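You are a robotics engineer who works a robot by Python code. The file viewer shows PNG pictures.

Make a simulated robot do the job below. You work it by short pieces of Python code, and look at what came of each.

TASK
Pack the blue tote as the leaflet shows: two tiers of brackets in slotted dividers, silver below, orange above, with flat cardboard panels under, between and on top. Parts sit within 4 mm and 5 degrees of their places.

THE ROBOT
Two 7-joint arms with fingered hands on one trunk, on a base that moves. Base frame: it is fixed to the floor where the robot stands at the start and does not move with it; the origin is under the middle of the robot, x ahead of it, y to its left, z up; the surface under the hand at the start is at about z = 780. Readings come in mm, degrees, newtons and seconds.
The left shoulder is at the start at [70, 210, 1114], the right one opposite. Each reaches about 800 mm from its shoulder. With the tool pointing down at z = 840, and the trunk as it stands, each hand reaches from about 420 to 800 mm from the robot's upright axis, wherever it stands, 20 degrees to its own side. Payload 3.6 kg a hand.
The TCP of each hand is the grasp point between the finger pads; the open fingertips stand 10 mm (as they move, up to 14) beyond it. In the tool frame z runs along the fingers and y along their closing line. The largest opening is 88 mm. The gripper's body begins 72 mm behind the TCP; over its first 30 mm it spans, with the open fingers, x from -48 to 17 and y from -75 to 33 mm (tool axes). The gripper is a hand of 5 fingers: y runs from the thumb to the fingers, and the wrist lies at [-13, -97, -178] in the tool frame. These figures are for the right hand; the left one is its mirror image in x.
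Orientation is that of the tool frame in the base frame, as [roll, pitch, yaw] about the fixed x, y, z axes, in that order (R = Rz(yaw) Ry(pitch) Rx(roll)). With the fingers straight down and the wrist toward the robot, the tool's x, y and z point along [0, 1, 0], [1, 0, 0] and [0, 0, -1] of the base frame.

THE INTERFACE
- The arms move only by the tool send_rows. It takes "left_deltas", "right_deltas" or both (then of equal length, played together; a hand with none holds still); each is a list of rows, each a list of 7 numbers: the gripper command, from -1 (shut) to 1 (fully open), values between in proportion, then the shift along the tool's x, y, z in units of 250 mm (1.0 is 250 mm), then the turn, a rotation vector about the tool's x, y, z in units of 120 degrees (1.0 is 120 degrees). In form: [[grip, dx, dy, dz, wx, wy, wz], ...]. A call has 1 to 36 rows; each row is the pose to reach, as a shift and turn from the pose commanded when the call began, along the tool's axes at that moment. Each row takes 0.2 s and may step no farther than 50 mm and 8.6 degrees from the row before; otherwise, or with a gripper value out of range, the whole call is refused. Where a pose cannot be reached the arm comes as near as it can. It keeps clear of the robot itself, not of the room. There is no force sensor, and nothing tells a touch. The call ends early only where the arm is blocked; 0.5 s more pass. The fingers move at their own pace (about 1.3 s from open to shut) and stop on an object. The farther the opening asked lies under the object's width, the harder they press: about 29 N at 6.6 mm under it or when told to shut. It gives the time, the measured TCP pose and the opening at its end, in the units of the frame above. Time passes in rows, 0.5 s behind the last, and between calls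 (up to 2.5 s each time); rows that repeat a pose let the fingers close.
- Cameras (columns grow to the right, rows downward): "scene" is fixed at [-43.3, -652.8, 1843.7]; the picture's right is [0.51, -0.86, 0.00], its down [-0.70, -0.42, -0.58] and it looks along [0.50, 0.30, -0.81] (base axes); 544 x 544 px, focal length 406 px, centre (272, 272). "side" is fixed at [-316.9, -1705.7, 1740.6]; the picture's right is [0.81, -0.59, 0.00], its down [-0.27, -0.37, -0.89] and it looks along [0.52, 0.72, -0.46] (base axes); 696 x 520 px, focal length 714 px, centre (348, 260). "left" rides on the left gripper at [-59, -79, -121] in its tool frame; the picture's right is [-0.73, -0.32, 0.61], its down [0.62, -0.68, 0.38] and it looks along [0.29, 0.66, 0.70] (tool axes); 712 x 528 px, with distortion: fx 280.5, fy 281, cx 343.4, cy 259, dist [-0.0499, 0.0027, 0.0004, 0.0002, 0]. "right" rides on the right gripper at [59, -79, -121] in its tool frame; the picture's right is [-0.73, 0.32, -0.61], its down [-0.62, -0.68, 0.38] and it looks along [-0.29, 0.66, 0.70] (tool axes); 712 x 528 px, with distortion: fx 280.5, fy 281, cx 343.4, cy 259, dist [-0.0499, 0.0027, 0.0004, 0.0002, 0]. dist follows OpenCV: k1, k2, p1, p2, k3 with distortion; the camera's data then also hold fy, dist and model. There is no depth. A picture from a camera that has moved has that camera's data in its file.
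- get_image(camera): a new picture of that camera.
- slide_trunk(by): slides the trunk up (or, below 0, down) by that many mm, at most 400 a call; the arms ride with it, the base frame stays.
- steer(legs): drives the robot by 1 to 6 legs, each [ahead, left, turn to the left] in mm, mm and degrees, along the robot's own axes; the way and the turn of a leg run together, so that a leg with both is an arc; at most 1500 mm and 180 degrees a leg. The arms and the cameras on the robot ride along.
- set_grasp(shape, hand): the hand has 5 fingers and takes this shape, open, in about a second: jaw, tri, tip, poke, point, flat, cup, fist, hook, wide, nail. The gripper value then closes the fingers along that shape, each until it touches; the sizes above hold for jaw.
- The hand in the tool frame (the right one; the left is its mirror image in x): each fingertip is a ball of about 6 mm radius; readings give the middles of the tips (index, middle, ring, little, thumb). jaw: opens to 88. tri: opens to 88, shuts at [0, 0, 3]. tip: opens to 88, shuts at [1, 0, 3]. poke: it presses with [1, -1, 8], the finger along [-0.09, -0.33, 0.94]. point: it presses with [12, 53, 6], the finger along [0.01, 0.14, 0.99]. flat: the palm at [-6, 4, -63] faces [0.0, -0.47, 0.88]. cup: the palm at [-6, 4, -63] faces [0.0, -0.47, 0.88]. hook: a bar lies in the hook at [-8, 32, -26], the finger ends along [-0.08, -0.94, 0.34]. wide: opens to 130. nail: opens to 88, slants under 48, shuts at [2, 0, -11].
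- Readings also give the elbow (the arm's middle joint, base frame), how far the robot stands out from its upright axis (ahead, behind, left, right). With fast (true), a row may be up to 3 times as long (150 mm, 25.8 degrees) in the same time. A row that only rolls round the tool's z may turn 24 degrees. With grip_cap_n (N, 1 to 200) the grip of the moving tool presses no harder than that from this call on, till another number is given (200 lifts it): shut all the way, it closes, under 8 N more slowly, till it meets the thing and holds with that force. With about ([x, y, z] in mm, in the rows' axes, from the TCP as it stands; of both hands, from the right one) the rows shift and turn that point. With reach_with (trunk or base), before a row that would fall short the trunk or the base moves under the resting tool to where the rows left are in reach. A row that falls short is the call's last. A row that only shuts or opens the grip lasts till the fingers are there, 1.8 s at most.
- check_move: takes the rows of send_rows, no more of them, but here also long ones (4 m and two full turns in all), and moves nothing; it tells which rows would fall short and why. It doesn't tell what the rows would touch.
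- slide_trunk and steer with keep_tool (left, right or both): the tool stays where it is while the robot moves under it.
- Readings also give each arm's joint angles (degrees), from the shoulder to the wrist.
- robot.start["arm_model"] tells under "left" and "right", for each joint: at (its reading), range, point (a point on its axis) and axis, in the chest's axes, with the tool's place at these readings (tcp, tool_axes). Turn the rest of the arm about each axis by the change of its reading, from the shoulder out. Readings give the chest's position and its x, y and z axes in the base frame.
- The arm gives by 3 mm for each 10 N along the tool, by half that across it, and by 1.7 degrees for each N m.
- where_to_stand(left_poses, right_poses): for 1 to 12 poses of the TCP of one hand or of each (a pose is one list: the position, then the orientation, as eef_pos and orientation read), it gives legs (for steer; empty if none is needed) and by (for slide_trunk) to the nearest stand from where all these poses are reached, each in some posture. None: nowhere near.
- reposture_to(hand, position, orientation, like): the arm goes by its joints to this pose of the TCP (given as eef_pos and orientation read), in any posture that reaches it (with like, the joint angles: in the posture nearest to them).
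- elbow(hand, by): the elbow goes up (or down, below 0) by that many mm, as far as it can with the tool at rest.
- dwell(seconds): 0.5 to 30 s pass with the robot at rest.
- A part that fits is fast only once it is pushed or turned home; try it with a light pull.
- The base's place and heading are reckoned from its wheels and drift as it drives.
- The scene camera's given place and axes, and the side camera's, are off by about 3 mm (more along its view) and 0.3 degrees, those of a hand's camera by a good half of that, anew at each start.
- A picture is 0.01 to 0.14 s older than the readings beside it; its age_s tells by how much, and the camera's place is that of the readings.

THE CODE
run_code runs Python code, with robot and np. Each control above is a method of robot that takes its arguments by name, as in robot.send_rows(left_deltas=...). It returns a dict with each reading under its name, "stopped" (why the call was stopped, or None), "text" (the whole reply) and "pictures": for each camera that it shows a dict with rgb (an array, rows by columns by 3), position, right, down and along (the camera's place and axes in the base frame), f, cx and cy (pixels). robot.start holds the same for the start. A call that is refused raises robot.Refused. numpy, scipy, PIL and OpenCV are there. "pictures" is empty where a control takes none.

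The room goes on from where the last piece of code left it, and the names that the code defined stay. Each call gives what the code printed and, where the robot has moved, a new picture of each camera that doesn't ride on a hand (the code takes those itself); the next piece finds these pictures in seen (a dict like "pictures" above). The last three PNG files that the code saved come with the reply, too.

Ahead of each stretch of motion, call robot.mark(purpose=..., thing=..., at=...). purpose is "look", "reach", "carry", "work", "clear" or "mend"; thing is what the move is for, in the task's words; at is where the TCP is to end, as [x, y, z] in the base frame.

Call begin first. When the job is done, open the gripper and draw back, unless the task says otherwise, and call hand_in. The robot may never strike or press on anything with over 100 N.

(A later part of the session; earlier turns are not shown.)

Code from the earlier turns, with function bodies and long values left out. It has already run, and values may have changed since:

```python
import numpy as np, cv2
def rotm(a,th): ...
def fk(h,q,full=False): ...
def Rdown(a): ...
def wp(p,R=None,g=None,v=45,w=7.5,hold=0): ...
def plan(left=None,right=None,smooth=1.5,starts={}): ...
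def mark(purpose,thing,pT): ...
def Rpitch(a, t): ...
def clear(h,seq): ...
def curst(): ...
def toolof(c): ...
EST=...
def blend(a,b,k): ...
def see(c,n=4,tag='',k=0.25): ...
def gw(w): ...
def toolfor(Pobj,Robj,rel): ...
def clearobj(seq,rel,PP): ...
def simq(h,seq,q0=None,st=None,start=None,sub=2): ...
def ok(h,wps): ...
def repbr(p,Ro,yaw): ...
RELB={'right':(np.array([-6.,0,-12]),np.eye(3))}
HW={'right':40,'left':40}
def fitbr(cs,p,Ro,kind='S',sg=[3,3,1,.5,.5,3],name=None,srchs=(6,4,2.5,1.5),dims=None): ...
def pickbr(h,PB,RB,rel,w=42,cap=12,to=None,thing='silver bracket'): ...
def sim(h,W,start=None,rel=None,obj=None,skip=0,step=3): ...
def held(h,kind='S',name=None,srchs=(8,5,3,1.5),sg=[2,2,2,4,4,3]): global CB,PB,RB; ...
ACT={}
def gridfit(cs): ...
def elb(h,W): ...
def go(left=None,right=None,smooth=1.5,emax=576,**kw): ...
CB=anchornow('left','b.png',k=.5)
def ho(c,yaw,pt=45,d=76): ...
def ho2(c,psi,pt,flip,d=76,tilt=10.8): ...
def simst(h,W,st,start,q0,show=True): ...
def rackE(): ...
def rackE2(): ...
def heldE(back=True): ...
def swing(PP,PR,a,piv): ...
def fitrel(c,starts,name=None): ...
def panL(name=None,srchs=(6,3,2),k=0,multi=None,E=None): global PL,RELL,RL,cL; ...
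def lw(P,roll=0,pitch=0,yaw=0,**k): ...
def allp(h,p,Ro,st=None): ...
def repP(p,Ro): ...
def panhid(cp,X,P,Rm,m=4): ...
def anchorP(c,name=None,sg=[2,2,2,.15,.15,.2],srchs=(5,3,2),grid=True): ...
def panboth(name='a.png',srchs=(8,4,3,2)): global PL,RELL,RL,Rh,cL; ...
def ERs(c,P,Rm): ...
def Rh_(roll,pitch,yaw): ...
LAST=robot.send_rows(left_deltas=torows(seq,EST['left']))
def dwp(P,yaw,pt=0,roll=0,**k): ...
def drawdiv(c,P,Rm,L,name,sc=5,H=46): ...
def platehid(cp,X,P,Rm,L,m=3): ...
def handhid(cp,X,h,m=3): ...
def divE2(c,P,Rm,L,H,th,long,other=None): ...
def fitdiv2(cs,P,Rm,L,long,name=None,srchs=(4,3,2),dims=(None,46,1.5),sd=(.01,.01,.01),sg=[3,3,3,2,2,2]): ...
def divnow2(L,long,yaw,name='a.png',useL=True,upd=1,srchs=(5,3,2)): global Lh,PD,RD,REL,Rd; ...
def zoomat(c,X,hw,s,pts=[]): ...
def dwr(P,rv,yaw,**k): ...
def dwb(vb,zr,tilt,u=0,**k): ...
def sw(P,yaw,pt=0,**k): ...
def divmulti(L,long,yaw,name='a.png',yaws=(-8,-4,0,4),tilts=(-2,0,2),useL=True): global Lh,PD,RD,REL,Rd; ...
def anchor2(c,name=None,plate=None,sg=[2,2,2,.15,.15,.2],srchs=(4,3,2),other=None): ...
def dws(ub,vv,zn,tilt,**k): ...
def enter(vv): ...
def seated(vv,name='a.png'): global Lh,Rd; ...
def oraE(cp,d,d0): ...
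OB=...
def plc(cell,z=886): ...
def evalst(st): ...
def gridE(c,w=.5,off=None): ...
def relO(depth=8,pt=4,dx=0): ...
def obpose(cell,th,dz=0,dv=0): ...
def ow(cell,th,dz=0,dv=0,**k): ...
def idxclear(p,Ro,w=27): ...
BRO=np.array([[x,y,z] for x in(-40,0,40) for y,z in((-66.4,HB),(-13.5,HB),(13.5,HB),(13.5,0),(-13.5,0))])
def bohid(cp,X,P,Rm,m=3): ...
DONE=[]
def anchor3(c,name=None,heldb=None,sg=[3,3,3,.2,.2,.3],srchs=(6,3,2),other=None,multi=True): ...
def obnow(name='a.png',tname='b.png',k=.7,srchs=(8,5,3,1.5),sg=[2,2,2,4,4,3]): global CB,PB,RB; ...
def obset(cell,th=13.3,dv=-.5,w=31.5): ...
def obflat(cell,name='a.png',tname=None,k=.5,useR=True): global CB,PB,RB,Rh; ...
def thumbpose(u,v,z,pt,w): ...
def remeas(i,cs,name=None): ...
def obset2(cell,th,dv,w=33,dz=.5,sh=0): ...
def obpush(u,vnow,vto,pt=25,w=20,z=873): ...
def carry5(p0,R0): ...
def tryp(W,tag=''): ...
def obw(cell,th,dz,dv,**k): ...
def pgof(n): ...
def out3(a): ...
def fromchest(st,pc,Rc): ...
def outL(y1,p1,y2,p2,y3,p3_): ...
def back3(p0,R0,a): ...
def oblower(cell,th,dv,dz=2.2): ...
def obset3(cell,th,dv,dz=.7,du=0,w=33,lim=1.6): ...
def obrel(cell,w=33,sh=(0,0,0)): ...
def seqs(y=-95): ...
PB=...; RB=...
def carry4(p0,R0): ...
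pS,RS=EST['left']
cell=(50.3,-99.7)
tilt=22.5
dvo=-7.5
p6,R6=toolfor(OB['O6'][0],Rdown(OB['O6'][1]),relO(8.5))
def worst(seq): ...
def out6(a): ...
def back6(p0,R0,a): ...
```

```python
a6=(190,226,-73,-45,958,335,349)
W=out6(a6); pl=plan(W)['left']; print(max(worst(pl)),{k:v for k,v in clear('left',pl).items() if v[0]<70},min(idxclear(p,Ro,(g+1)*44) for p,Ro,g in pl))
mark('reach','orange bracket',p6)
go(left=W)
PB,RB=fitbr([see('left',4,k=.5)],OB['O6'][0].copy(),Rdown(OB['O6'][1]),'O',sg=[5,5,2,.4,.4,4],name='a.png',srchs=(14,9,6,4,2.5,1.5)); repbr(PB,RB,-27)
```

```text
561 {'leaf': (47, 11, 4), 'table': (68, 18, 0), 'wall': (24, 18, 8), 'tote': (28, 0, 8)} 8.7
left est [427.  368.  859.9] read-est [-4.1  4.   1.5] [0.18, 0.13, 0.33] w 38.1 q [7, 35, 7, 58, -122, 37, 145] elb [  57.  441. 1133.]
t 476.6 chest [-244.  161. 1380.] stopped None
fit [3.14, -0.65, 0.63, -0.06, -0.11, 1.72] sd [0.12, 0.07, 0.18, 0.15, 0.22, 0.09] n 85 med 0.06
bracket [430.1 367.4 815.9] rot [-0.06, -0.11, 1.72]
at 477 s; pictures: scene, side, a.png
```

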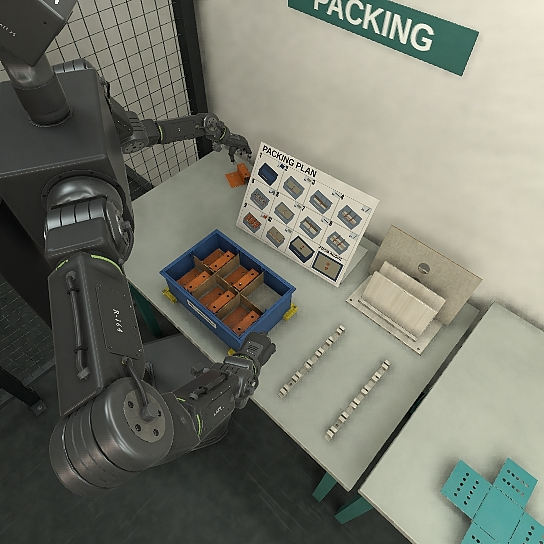

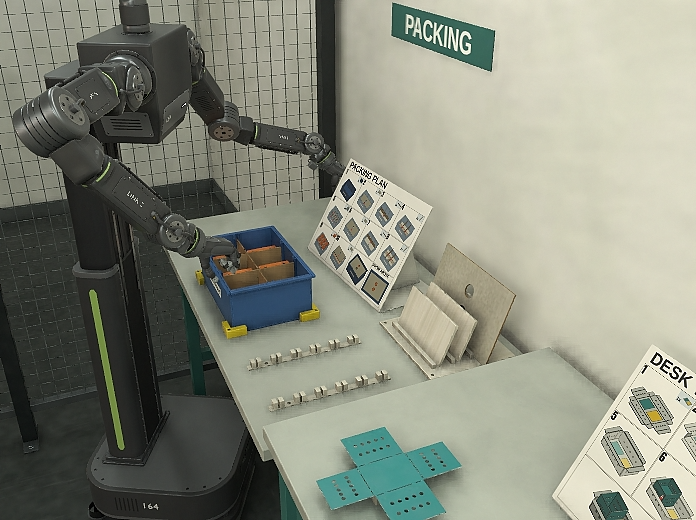

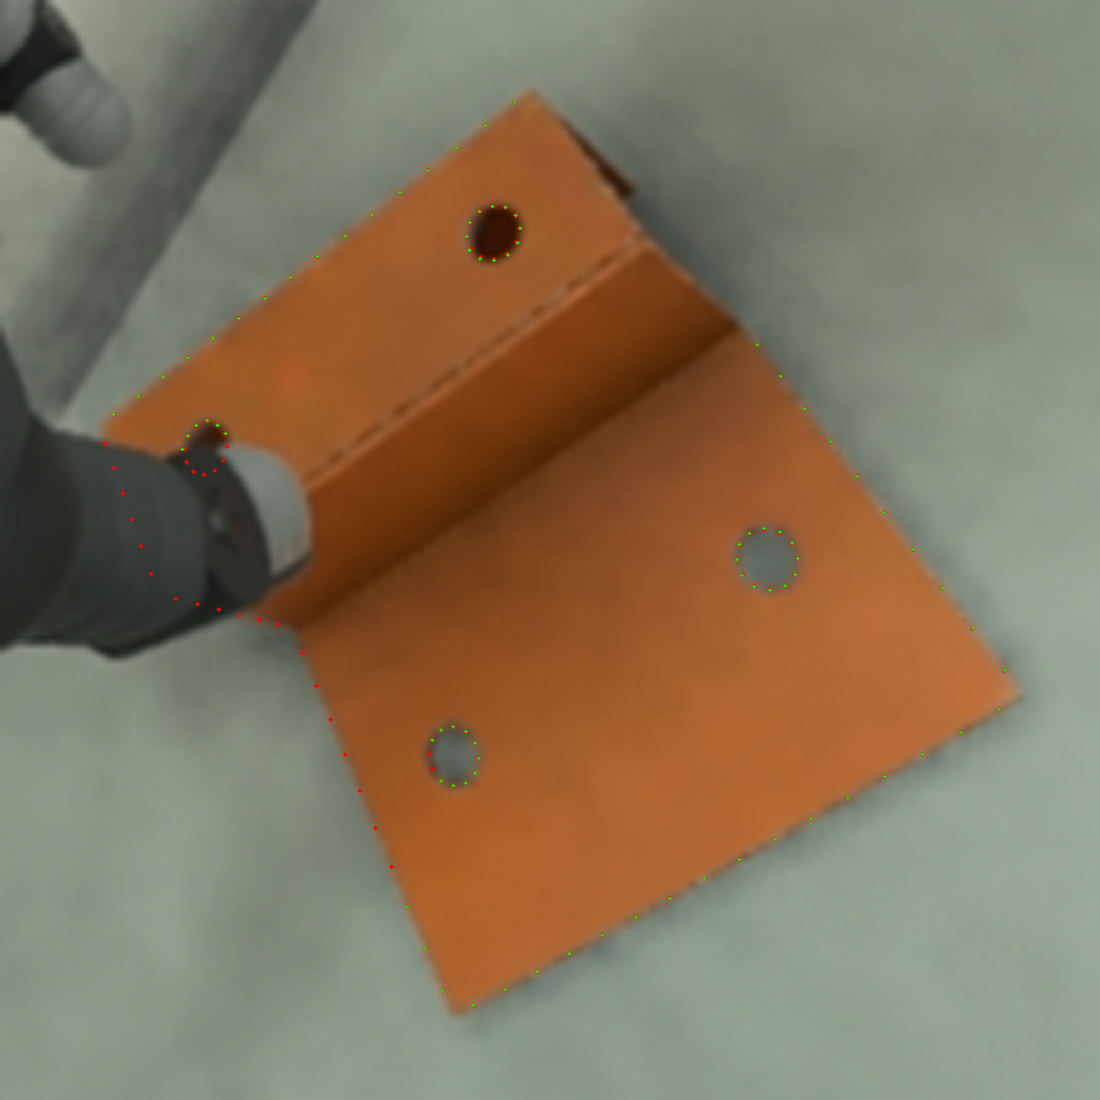

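```python
cell=(50.3,-99.7); tilt=23; dvo=-7.5; HW['left']=27
rel6=relO(8.5); RELB['left']=rel6; pg,Rg=toolfor(PB,RB,rel6)
W=[wp(pg,Rg,v=25)]+back6(pg,Rg,a6); sim('left',W,rel=rel6,obj=BRO,skip=5); r=ok('left',W+[ow(cell,tilt,0,dvo,v=25)]); print(r,max(worst(plan(W)['left'])))
assert r[0].startswith('every')
pg,Rg=pickbr('left',PB,RB,rel6,w=38,cap=13,to=toolfor(*obpose(cell,tilt,0,dvo),rel6)[0],thing='orange bracket')
held('left','O',name='c.png')
W=back6(*EST['left'],a6); sim('left',W,rel=RELB['left'],obj=BRO,skip=3)
assert abs(RELB['left'][0][2]+5)<2.8 and 18<LAST['left_width']<28
go(left=W,k=0); obnow(k=1)
DONE[3]=remeas(3,[CB])
```

```text
24 rows; min margin 16 j 5 err 0.3 elbow v 528 320 end q [-1, 7, -37, 102, -142, 39, 143]
  hand {'table': (27, 2, 0), 'wall': (22, 2, 8)}
  load {'table': (40, 0), 'tote': (12, 18)}
   every row is in reach
('every row is in reach', 27) 568
left est [430.1 367.3 810.5] read-est [-1.1  1.9  0.4] [0.02, 0.02, 0.21] w 22.0 q [17, 31, 6, 36, -112, 31, 125] elb [  88.  400. 1136.]
t 479.4 chest [-244.  161. 1380.] stopped None
[[-0.2, 15.5, 3.2], [7.0, -3.5, -43.3], [20.6, -5.8, -48.9], [29.8, -7.0, -53.7], [0.2, -20.9, 3.4]]
fit [-1.94, -0.9, -1.41, -0.01, -0.35, -0.4] sd [0.18, 0.08, 0.21, 0.14, 0.34, 0.07] n 80 med 0.12
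in tool [-1.6 -1.1 -4.1] [3.7 0.1 0.4] was [ 0.   0.4 -5.4] [4. 0. 0.]
22 rows; min margin 15 j 5 err 0.1 elbow v 528 319 end q [0, 7, -37, 102, -142, 40, 144]
  hand {'table': (23, 0, 0), 'wall': (22, 0, 8)}
  load {'table': (39, 0), 'tote': (12, 18)}
   every row is in reach
left est [  51.9 -116.   966.1] read-est [-1.6 -0.7 -0.9] [-0.01, -0.39, 0.12] w 20.6 q [-1, 7, -36, 102, -142, 40, 143] elb [ -55.  321. 1071.]
t 484.4 chest [-246.  160. 1380.] stopped None
fit [0.23, -0.88, -0.68, -0.53, -0.86, 1.28] sd [0.08, 0.25, 0.14, 0.34, 0.1, 0.1] n 80 med 0.13
anchor [31, 31, 31, 31, 31, 31, 31, 31, 31] shift [ 0.5 -0.8 -1.2]
tool [  52.5 -117.4  964.4] minus expected [ 0.5 -1.4 -1.7]
in tool [-1.4 -0.6 -3.1] [ 3.2  1.4 -0.4] was [-1.6 -1.1 -4.1] [3.7 0.1 0.4]
bracket [  51.1 -115.5  966.9] rot [-23.4, -1.29, 0.94]
flange edge [[11.2, -69.2, 907.9], [91.2, -67.5, 909.4]] index clearance 62.5 tips [-0.2, 15.5, 3.2] [-0.2, -19.2, 2.5]
fit [-0.23, -0.3, -0.44, -0.28] sd [0.06, 0.1, 0.07, 0.14] n 72 med 0.11
placed 3 [-50.  -97.5 842.4] -0.28
at 484 s; pictures: scene, side, c.png, a.png, b.png
```

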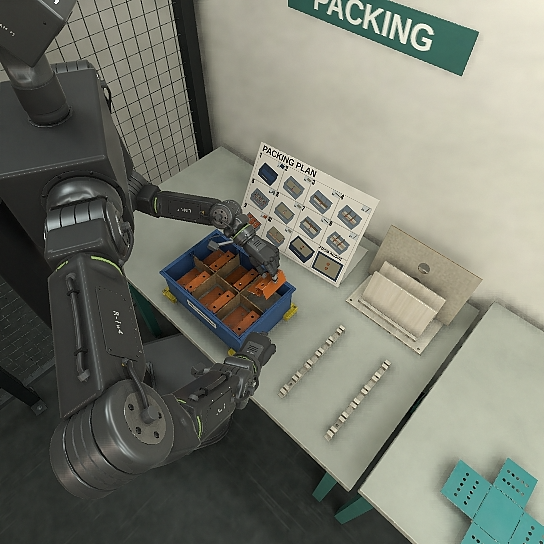

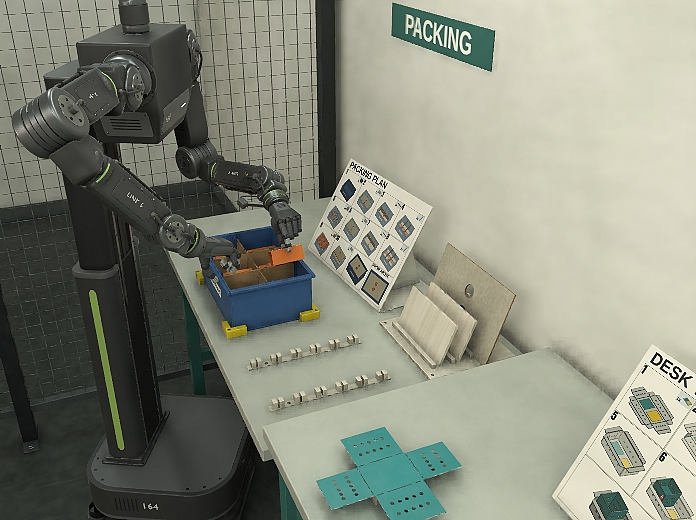

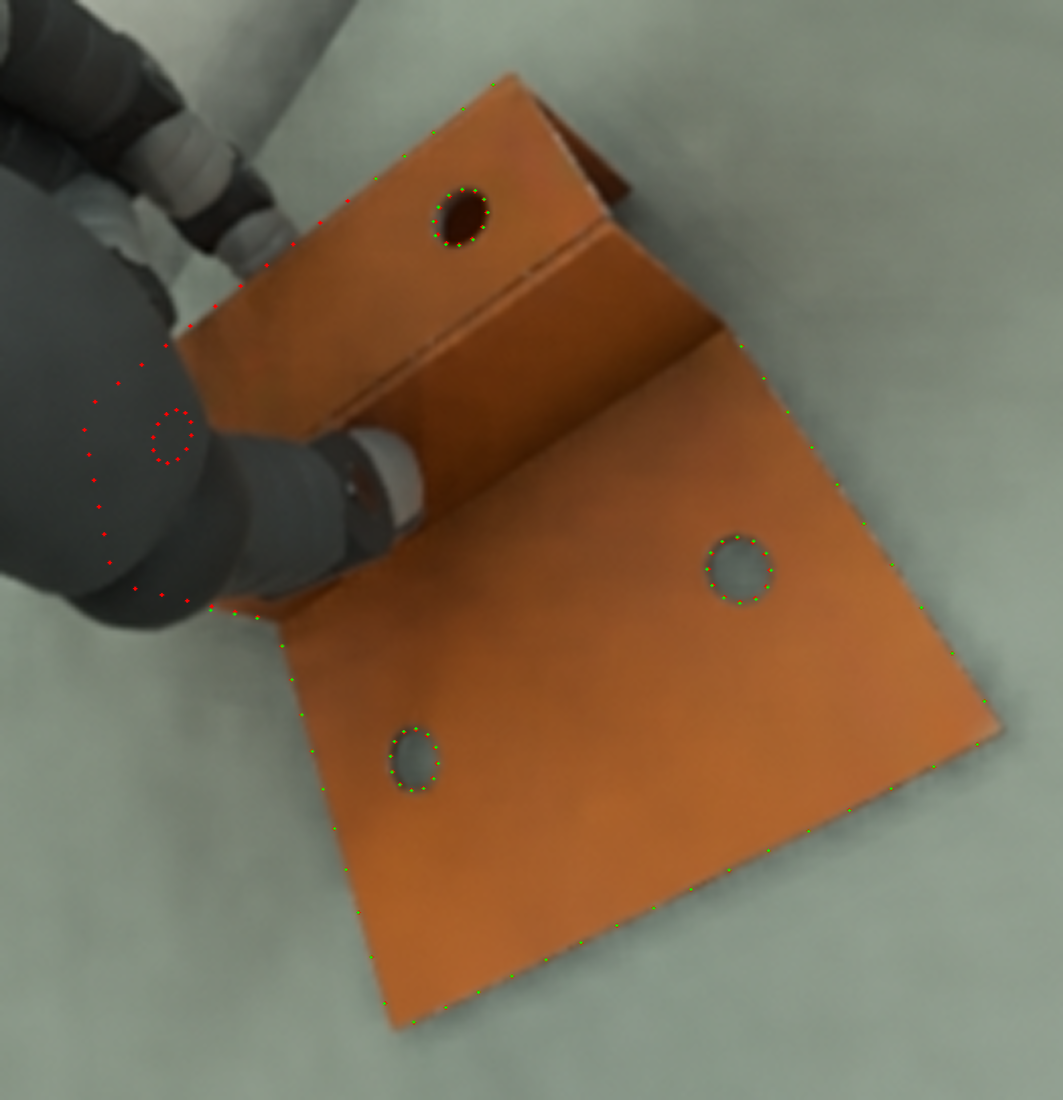

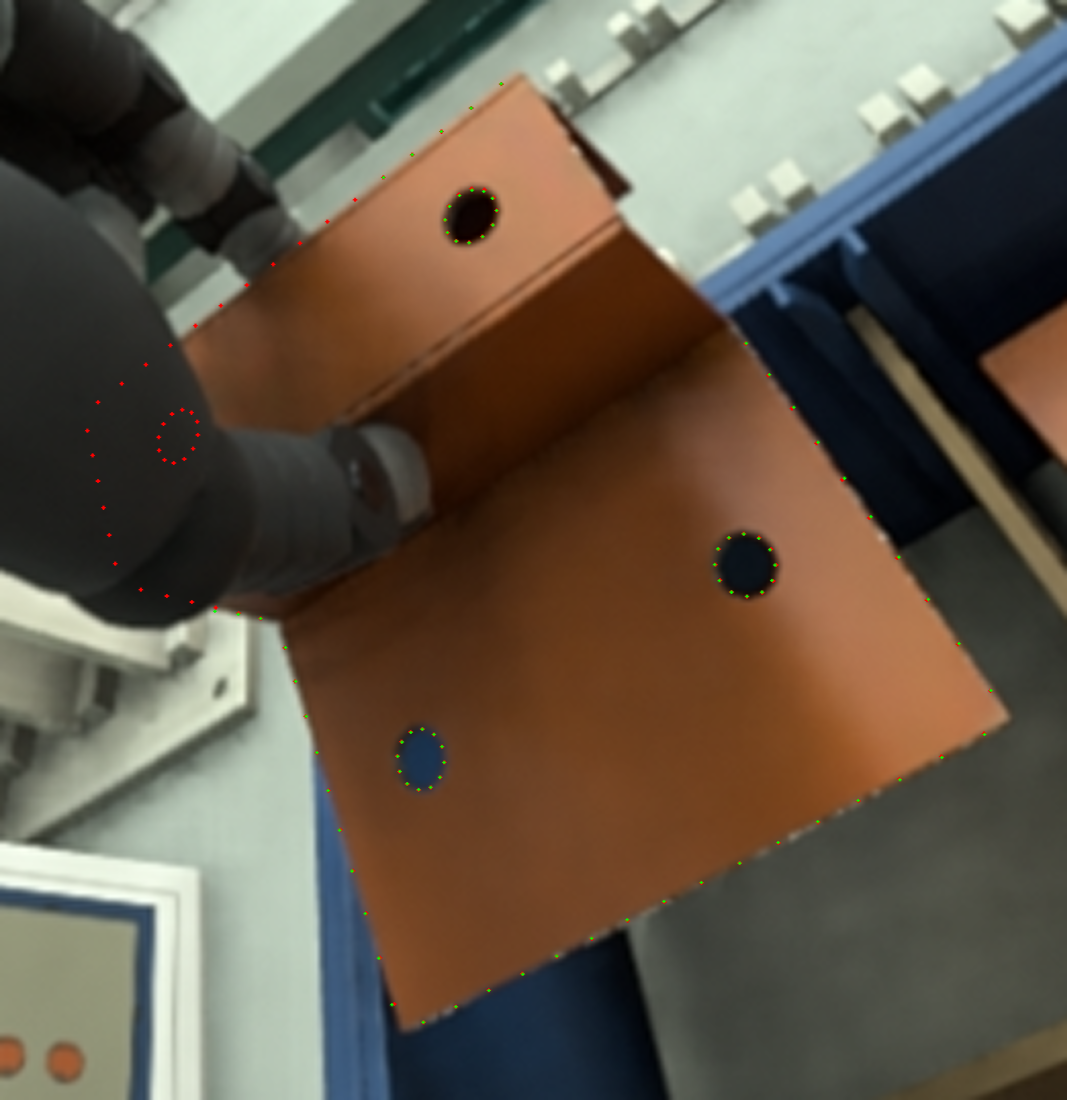

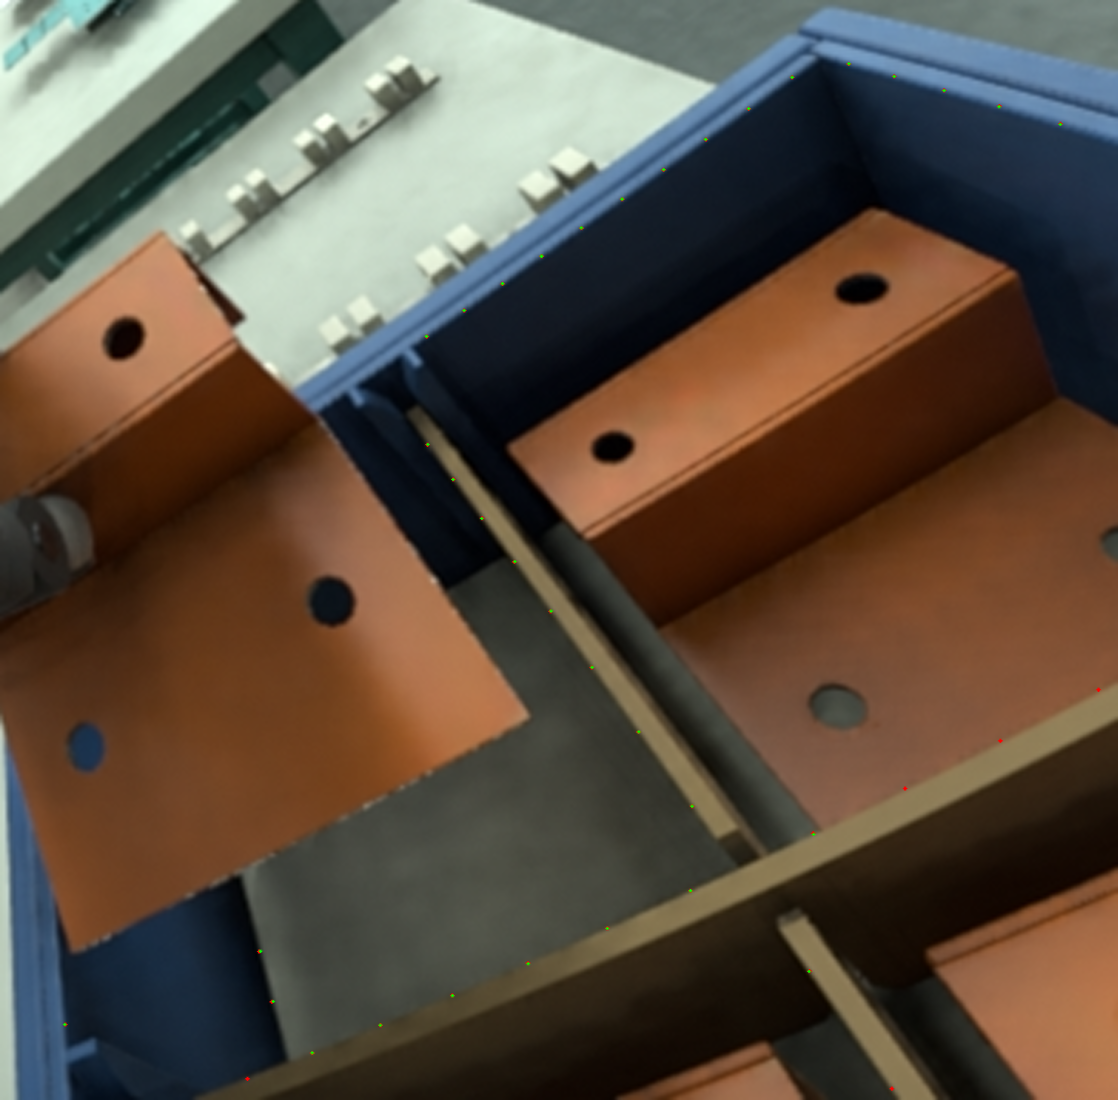

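```python
dvo=-7.8
oblower(cell,tilt,dvo)
```

```text
index clearance on the way 7.2 {'tote': (7, 7, 4)}
left est [  51.6 -116.9  899. ] read-est [-0.6  1.1  2.4] [0.06, -0.15, 0.29] w 20.6 q [2, 9, -41, 88, -130, 30, 133] elb [ -36.  318. 1073.]
t 486.3 chest [-246.  160. 1380.] stopped None
fit [-0.19, 0.97, 0.66, -1.16, -0.5, 0.27] sd [0.09, 0.31, 0.18, 0.39, 0.12, 0.17] n 58 med 0.19
anchor [36, 36, 36, 36, 36, 36, 36, 36, 36] shift [0.1 0.8 0.2]
tool [  51.9 -115.6  899.5] minus expected [0.3 1.3 0.6]
in tool [-1.6 -1.2 -4.1] [ 2.   2.  -0.4] was [-1.4 -0.6 -3.1] [ 3.2  1.4 -0.4]
bracket [  50.4 -112.7  902.7] rot [-24.07, -0.66, 0.23]
flange edge [[10.7, -66.5, 843.4], [90.7, -66.0, 844.3]] index clearance 8.6 tips [-0.2, 15.5, 3.2] [-0.2, -19.2, 2.5]
at 486 s; pictures: scene, side, a.png, b.png
```

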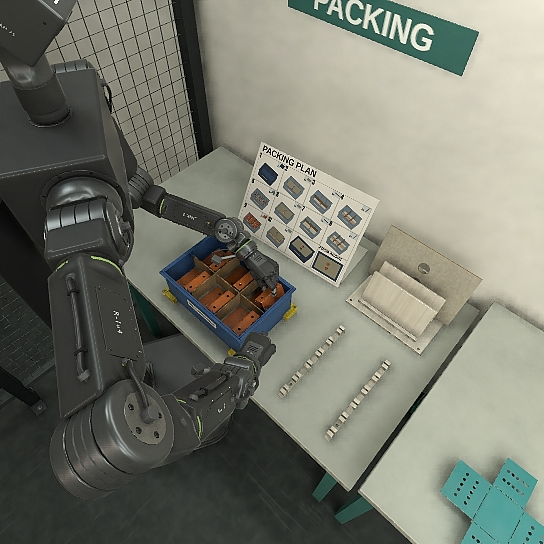

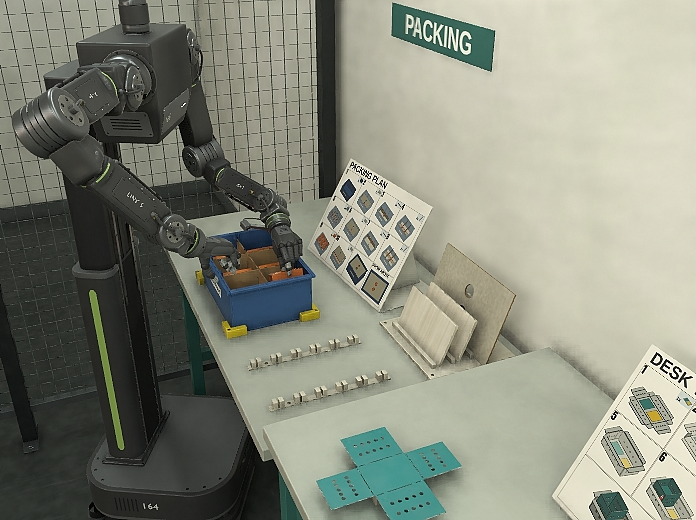

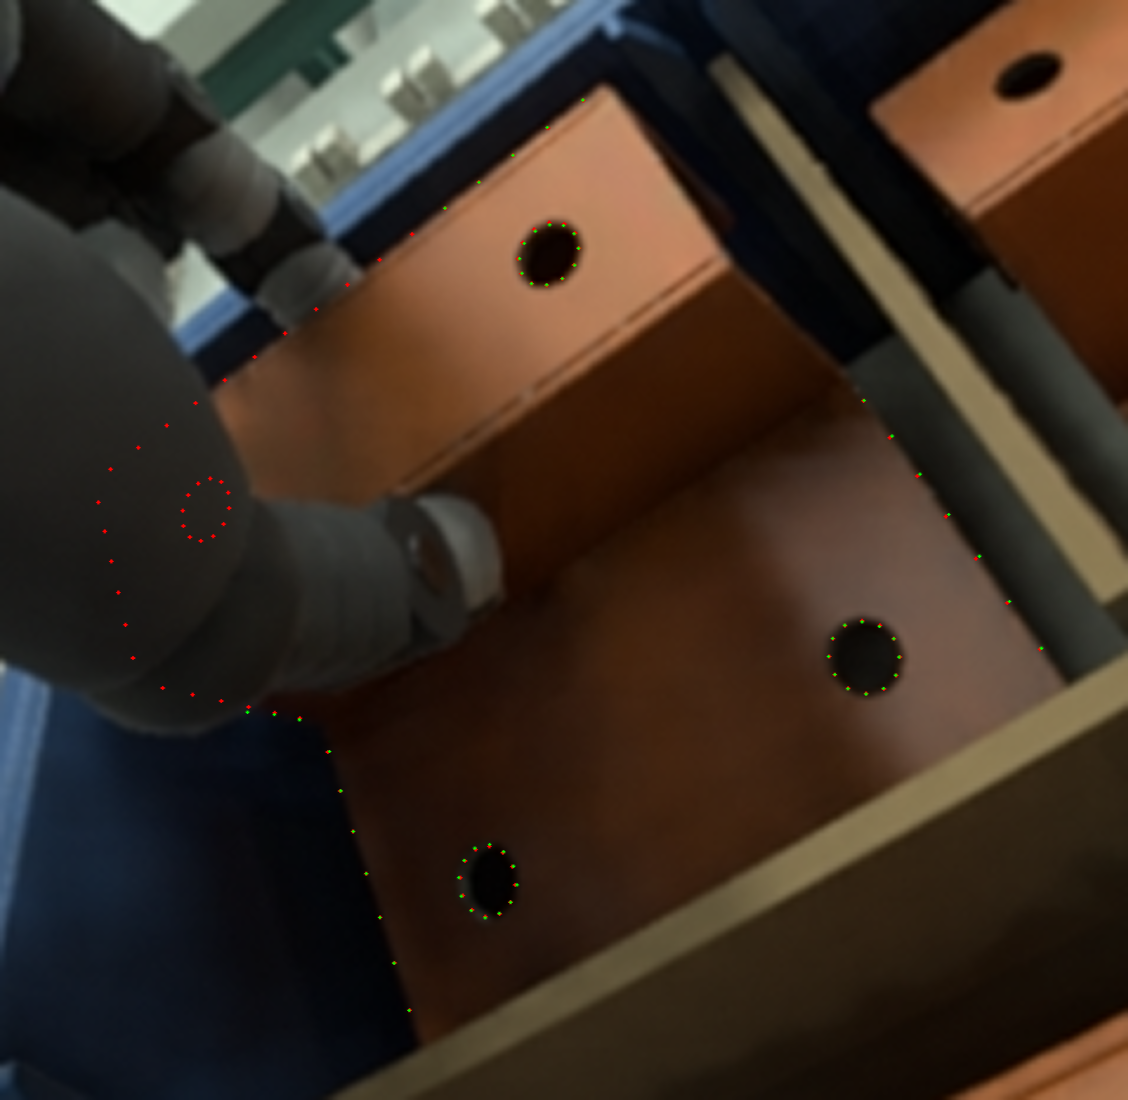

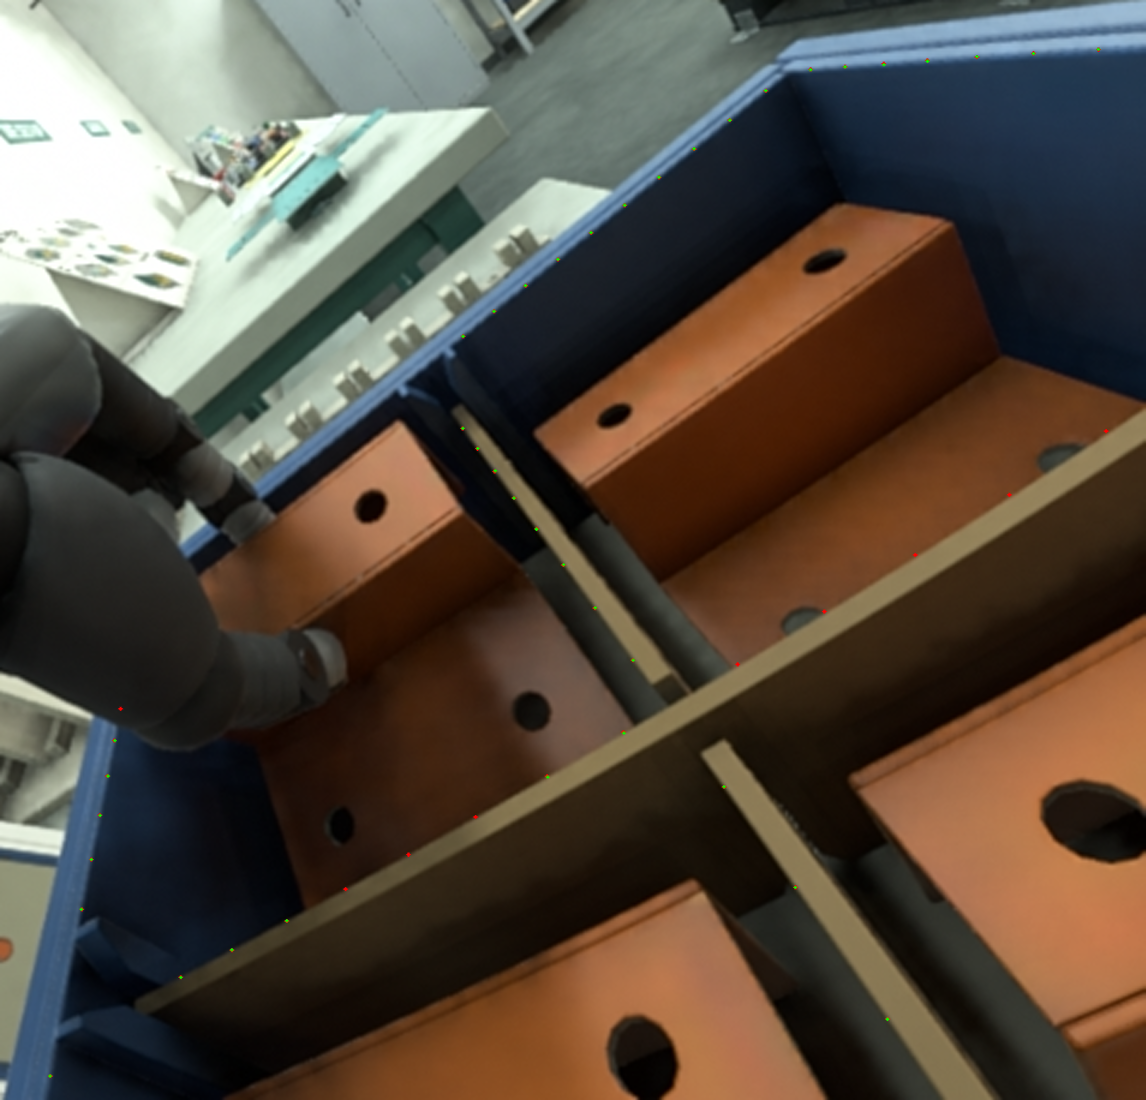

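```python
DONE[3]=remeas(3,[CB])
obset3(cell,tilt,dvo,lim=1.3)
```

```text
fit [0.12, -0.19, 0.02, -0.39] sd [0.1, 0.17, 0.12, 0.12] n 60 med 0.13
placed 3 [-49.9 -97.7 842. ] -0.25
fit [-0.06, 0.18, 0.1, -0.18, -0.03, 0.03] sd [0.09, 0.32, 0.18, 0.4, 0.12, 0.18] n 57 med 0.22
anchor [35, 35, 35, 35, 35, 35, 35, 35, 35] shift [ 0.2  0.5 -0.5]
tool [  51.2 -117.5  896.7] minus expected [-0.5  0.4 -0. ]
in tool [-1.7 -1.3 -4.3] [ 1.8  2.1 -0.4] was [-1.6 -1.2 -4.1] [ 2.   2.  -0.4]
bracket [  49.7 -114.5  900.1] rot [-23.29, 0.18, -0.03]
flange edge [[9.6, -67.2, 842.0], [89.6, -67.3, 841.7]] index clearance 6.2 tips [-0.2, 15.5, 3.2] [-0.2, -19.2, 2.5]
edge off [-0.7  0.3 -0.4] yaw -0.1
index clearance open 3.7
anchor [38, 38, 38, 38, 38, 38, 38, 38, 38] shift [ 0.1 -0.2  0.5]
fit [-0.42, 0.52, -0.15, 0.42] sd [0.1, 0.16, 0.13, 0.17] n 44 med 0.2
CENTRE [ 49.9 -99.2 841.7] yaw -0.15
at 489 s; pictures: scene, side, b.png, a.png
```

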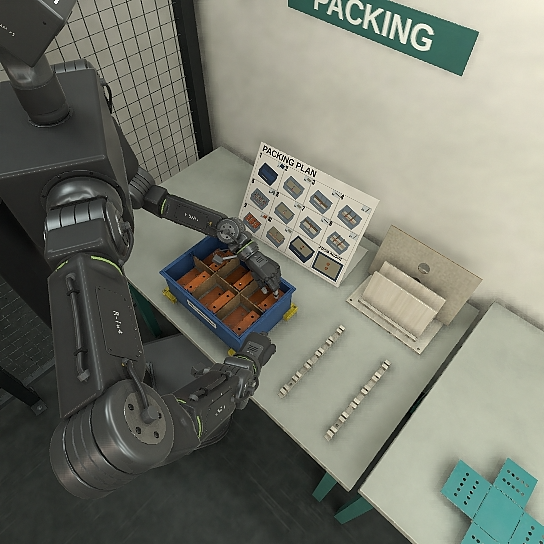

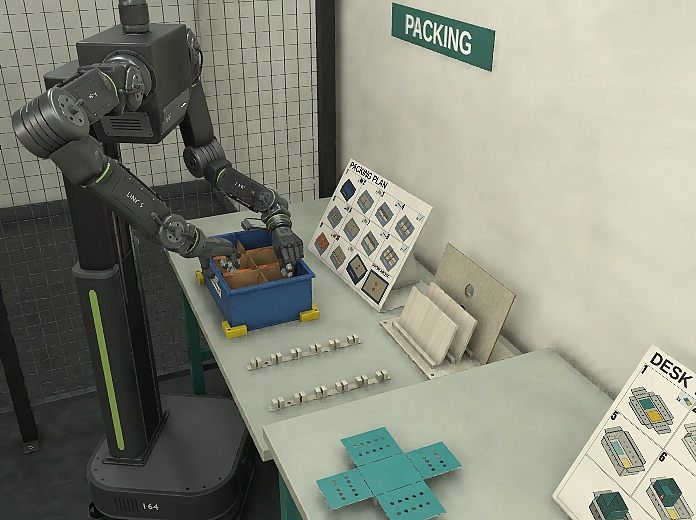

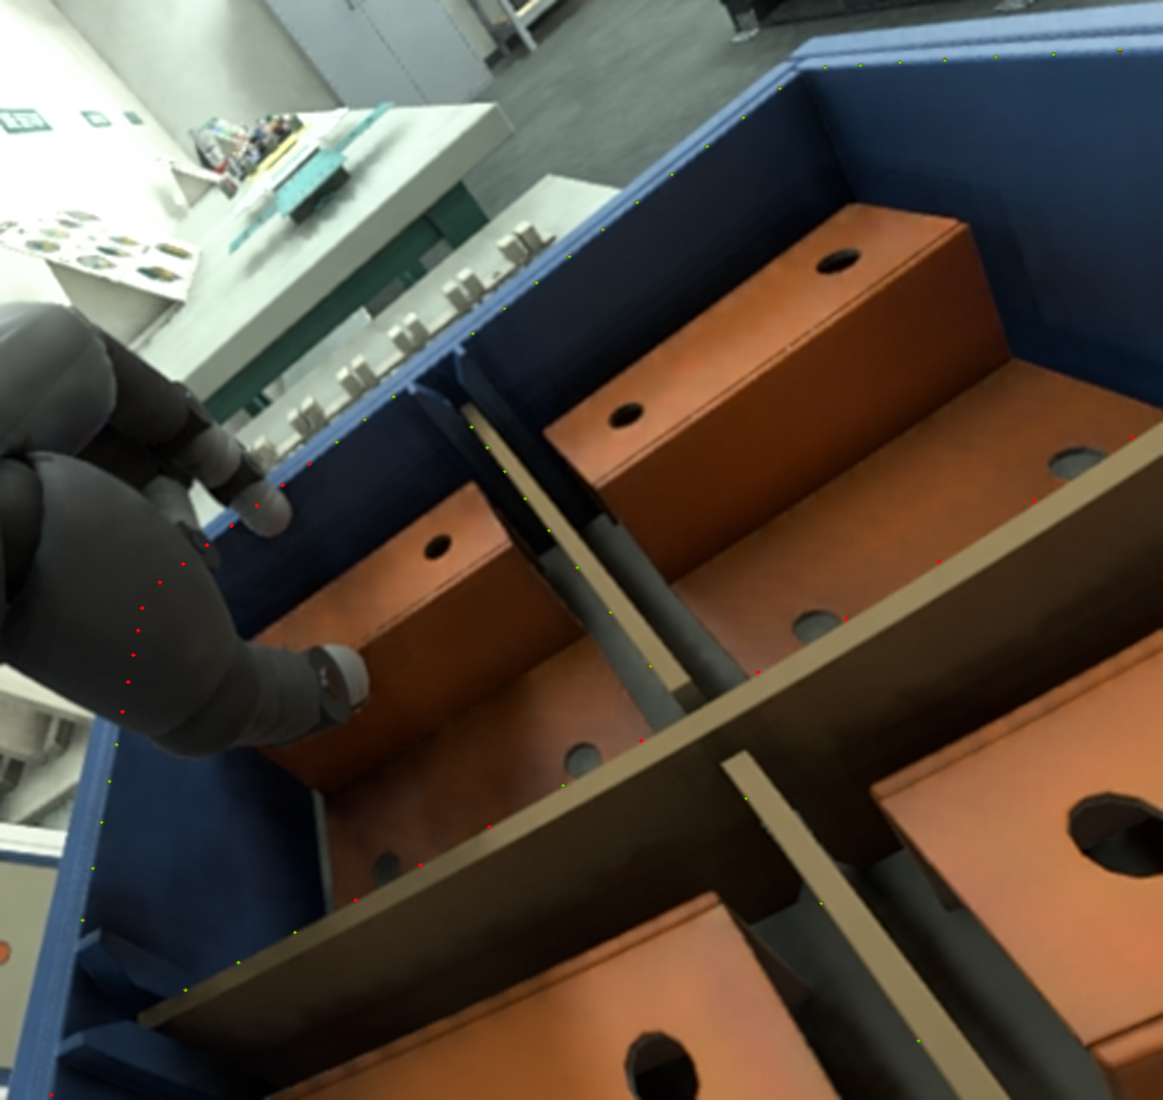

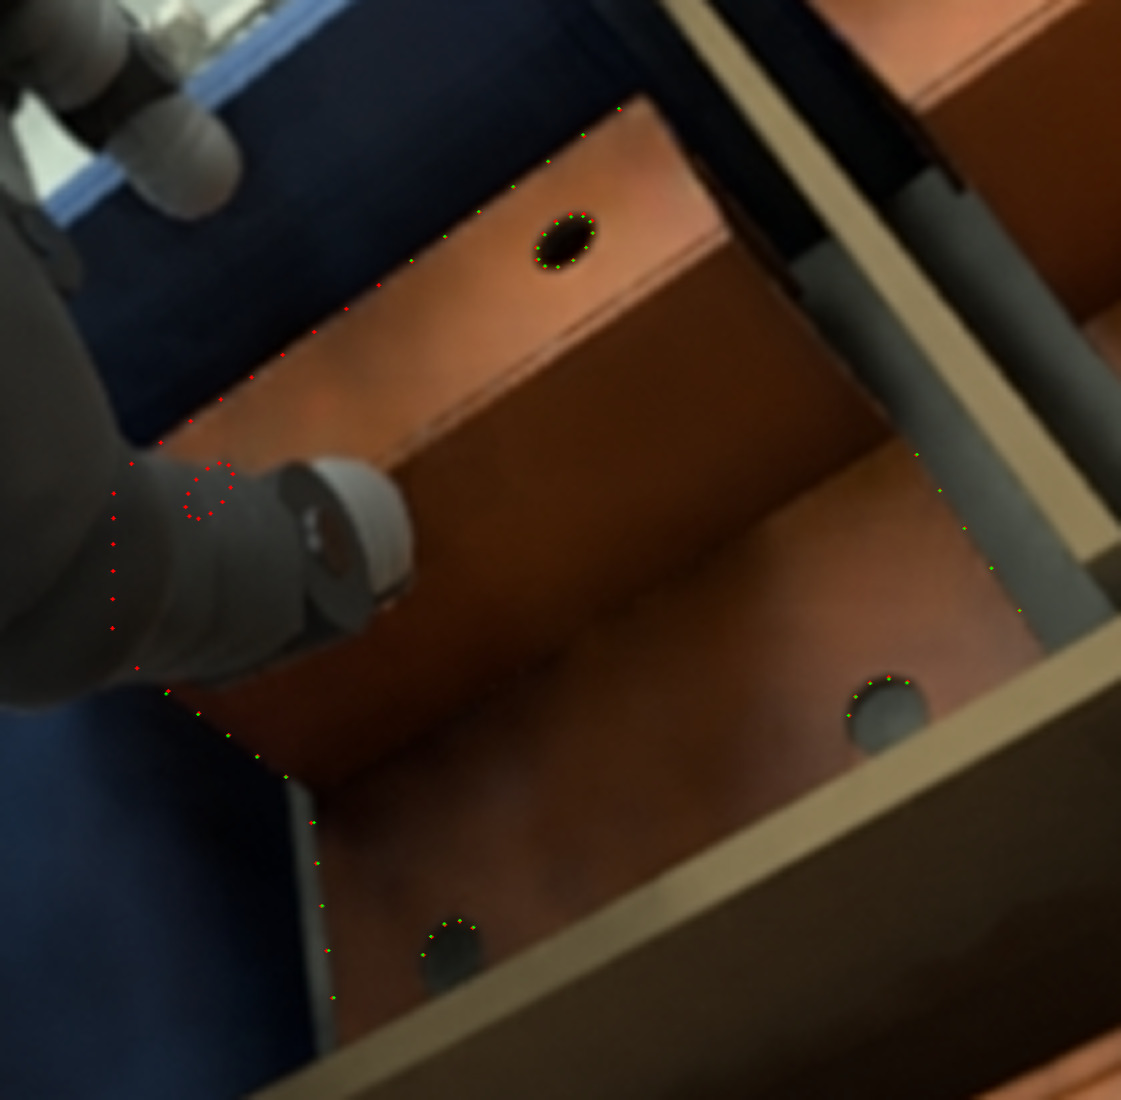

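```python
DONE.append((PB.copy(),RB.copy()))
pS,RS=EST['left']; HW['left']=20
pa,Ra=thumbpose(-50,-97.7-5+4.5,873,25,20)
W=[wp(pS+[0,3,20],RS,g=gw(30),v=14),wp([0,-110,925],Ra,g=gw(20),v=30),wp(pa+[0,1,30],Ra,v=25),wp(pa,Ra,v=10)]
pl=plan(left=W)['left']; print('index',[idxclear(p,Ro,(g+1)*44) for p,Ro,g in pl]); print([np.round(p+Ro@[0,-((g+1)*22+7),2]).astype(int).tolist() for p,Ro,g in pl])
pb,Rb=thumbpose(-50,-105,873,25,20); print(idxclear(pb,Rb,20)); sim('left',W+[wp(pb,Rb)])
print('right hand',np.round(EST['right'][0]))
```

```text
index [5.9, 14.7, 22.8, 26.4, 24.1, 19.5, 15.7, 13.9, 12.9, 12.8]
[[51, -97, 890], [48, -96, 901], [30, -96, 910], [2, -96, 913], [-23, -96, 910], [-43, -97, 903], [-50, -97, 895], [-50, -98, 885], [-50, -98, 877], [-50, -98, 873]]
6.0
10 rows; min margin 11 j 5 err 0.3 elbow v 325 312 end q [-10, 2, -44, 90, -149, 25, 138]
  hand {'tote': (8, 9, 4)}
   every row is in reach
right hand [-138. -246. 1002.]
at 489 s; pictures: scene, side
```

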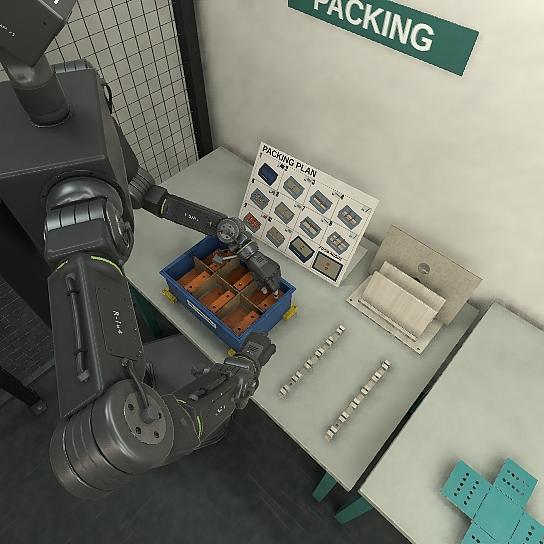

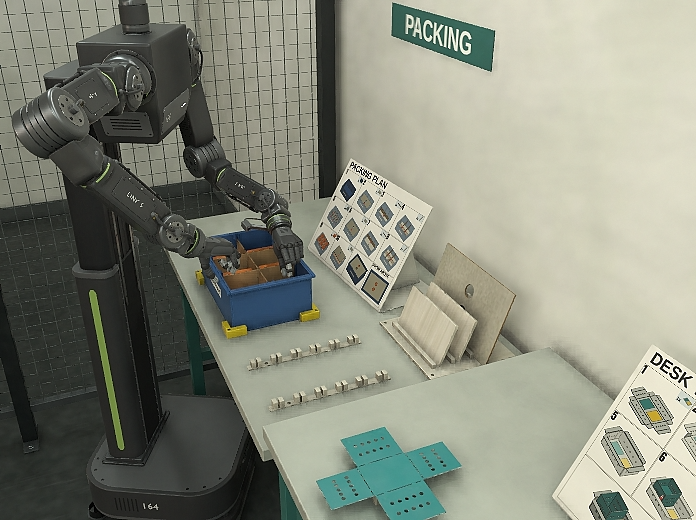

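```python
mark('work','orange bracket',pb)
go(left=W,k=0)
c=anchor3(see('left',4,k=0),None); ACT['left']=toolof(c); EST['left']=blend(EST['left'],ACT['left'],1); t,Rt=ACT['left']
print('thumb',t+Rt@LAST['left_fingertips'][4],'index',t+Rt@LAST['left_fingertips'][0],idxclear(t,Rt,20))
P_,R_=remeas(3,[c],'a.png')
```

```text
left est [ -50.1 -112.7  882.1] read-est [-0.7 -1.  -1.2] [0.1, -0.3, 0.13] w 21.0 q [-11, 3, -44, 91, -150, 25, 138] elb [-116.  325. 1073.]
t 491.2 chest [-247.  160. 1380.] stopped None
anchor [22, 22, 22, 24, 22, 24, 7, 7, 8] shift [-0.7 -1.  -1.6]
thumb [-50.8 -99.5 869.9] index [ -50.9 -129.9  883.5] 11.9
fit [-0.32, -1.24, 0.88, -0.63] sd [0.23, 0.42, 0.35, 0.3] n 23 med 0.18
placed 3 [-50.6 -98.9 841.4] 0.62
at 491 s; pictures: scene, side, a.png
```

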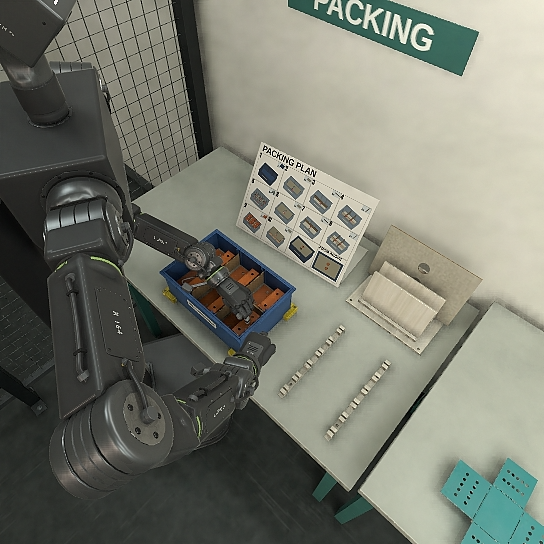

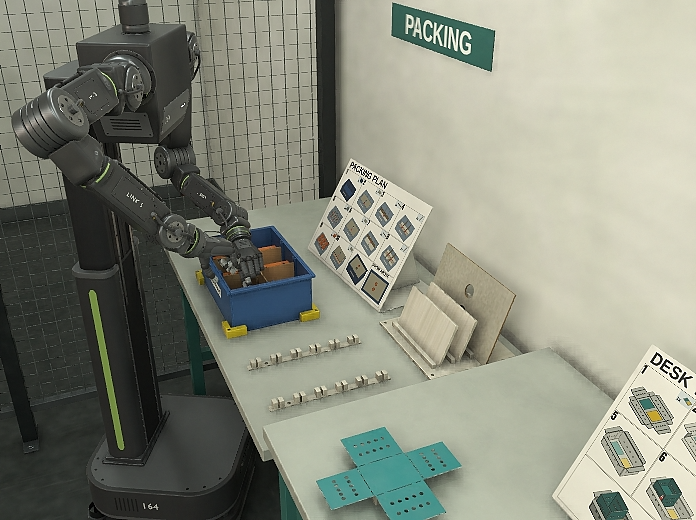

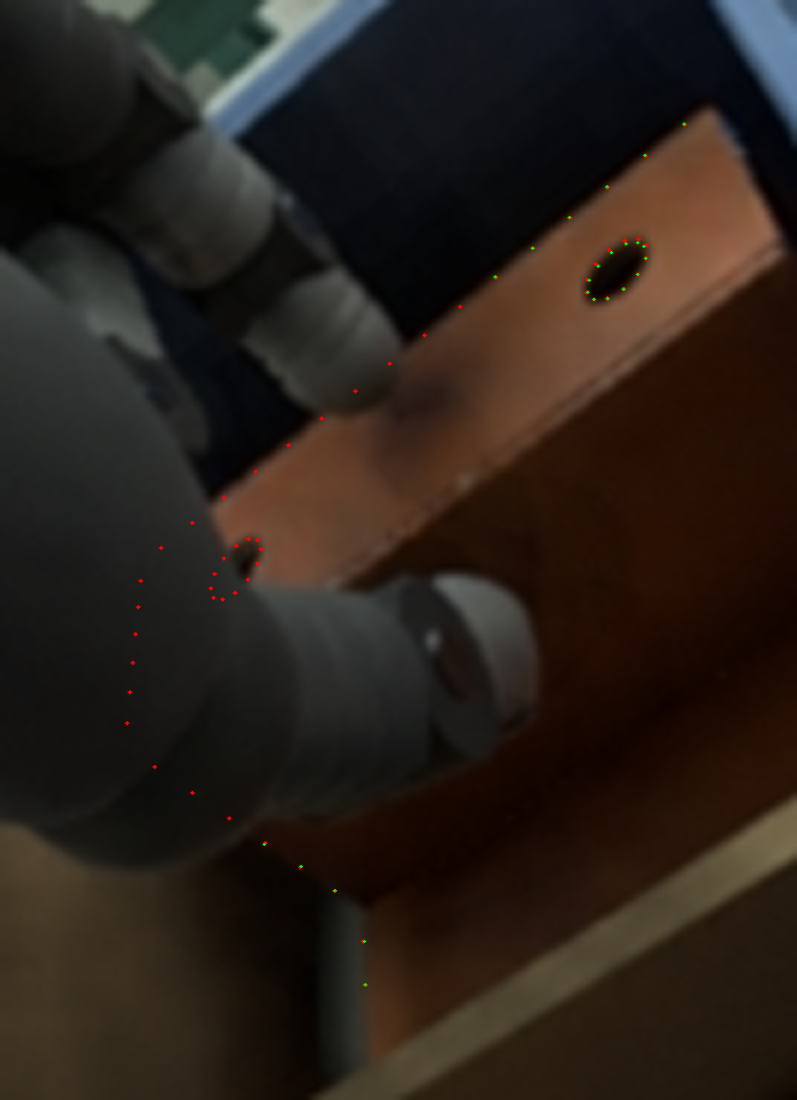

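```python
p0,R0=EST['left']
go(left=[wp(p0+[0,-3,2.5],R0,v=2.5),wp(p0+[0,-5.9,2.5],R0,v=1.5)],k=0,smooth=.5,quiet=True)
c=anchor3(see('left',4,k=0),None); t,Rt=toolof(c); print('thumb',t+Rt@LAST['left_fingertips'][4]); remeas(3,[c])
p0,R0=EST['left']
mark('clear','orange bracket',[70,-20,1010])
W=[wp(p0+[0,4,18],R0,g=gw(20),v=10),wp([-20,-80,955],Rpitch(-86,15),g=gw(30),v=35),wp([70,-20,1010],Rpitch(-75,8),g=gw(44),v=45)]
sim('left',W); print(min(idxclear(p,Ro,(g+1)*44) for p,Ro,g in plan(left=W)['left']))
```

```text
anchor [24, -11, 2, 8, 16, 24, 16, 24, 24] shift [0.4 0.3 0.2]
thumb [ -50.2 -105.1  872.5]
fit [-0.23, -0.84, 0.53, -0.18] sd [0.2, 0.33, 0.25, 0.24] n 25 med 0.1
placed 3 [-50.4 -98.5 841.8] 0.27
9 rows; min margin 0 j 5 err 7.0 elbow v 356 286 end q [-4, 13, -33, 126, -164, 70, 172]
  hand {'tote': (8, 0, 4)}
   left hand would fall short: row 5, 6, 7, 8, 9 (row 5: the arm would meet the robot's body; short by 7.0 mm and 1.0 degrees; another posture of the arm
6.6
at 493 s; pictures: scene, side
```

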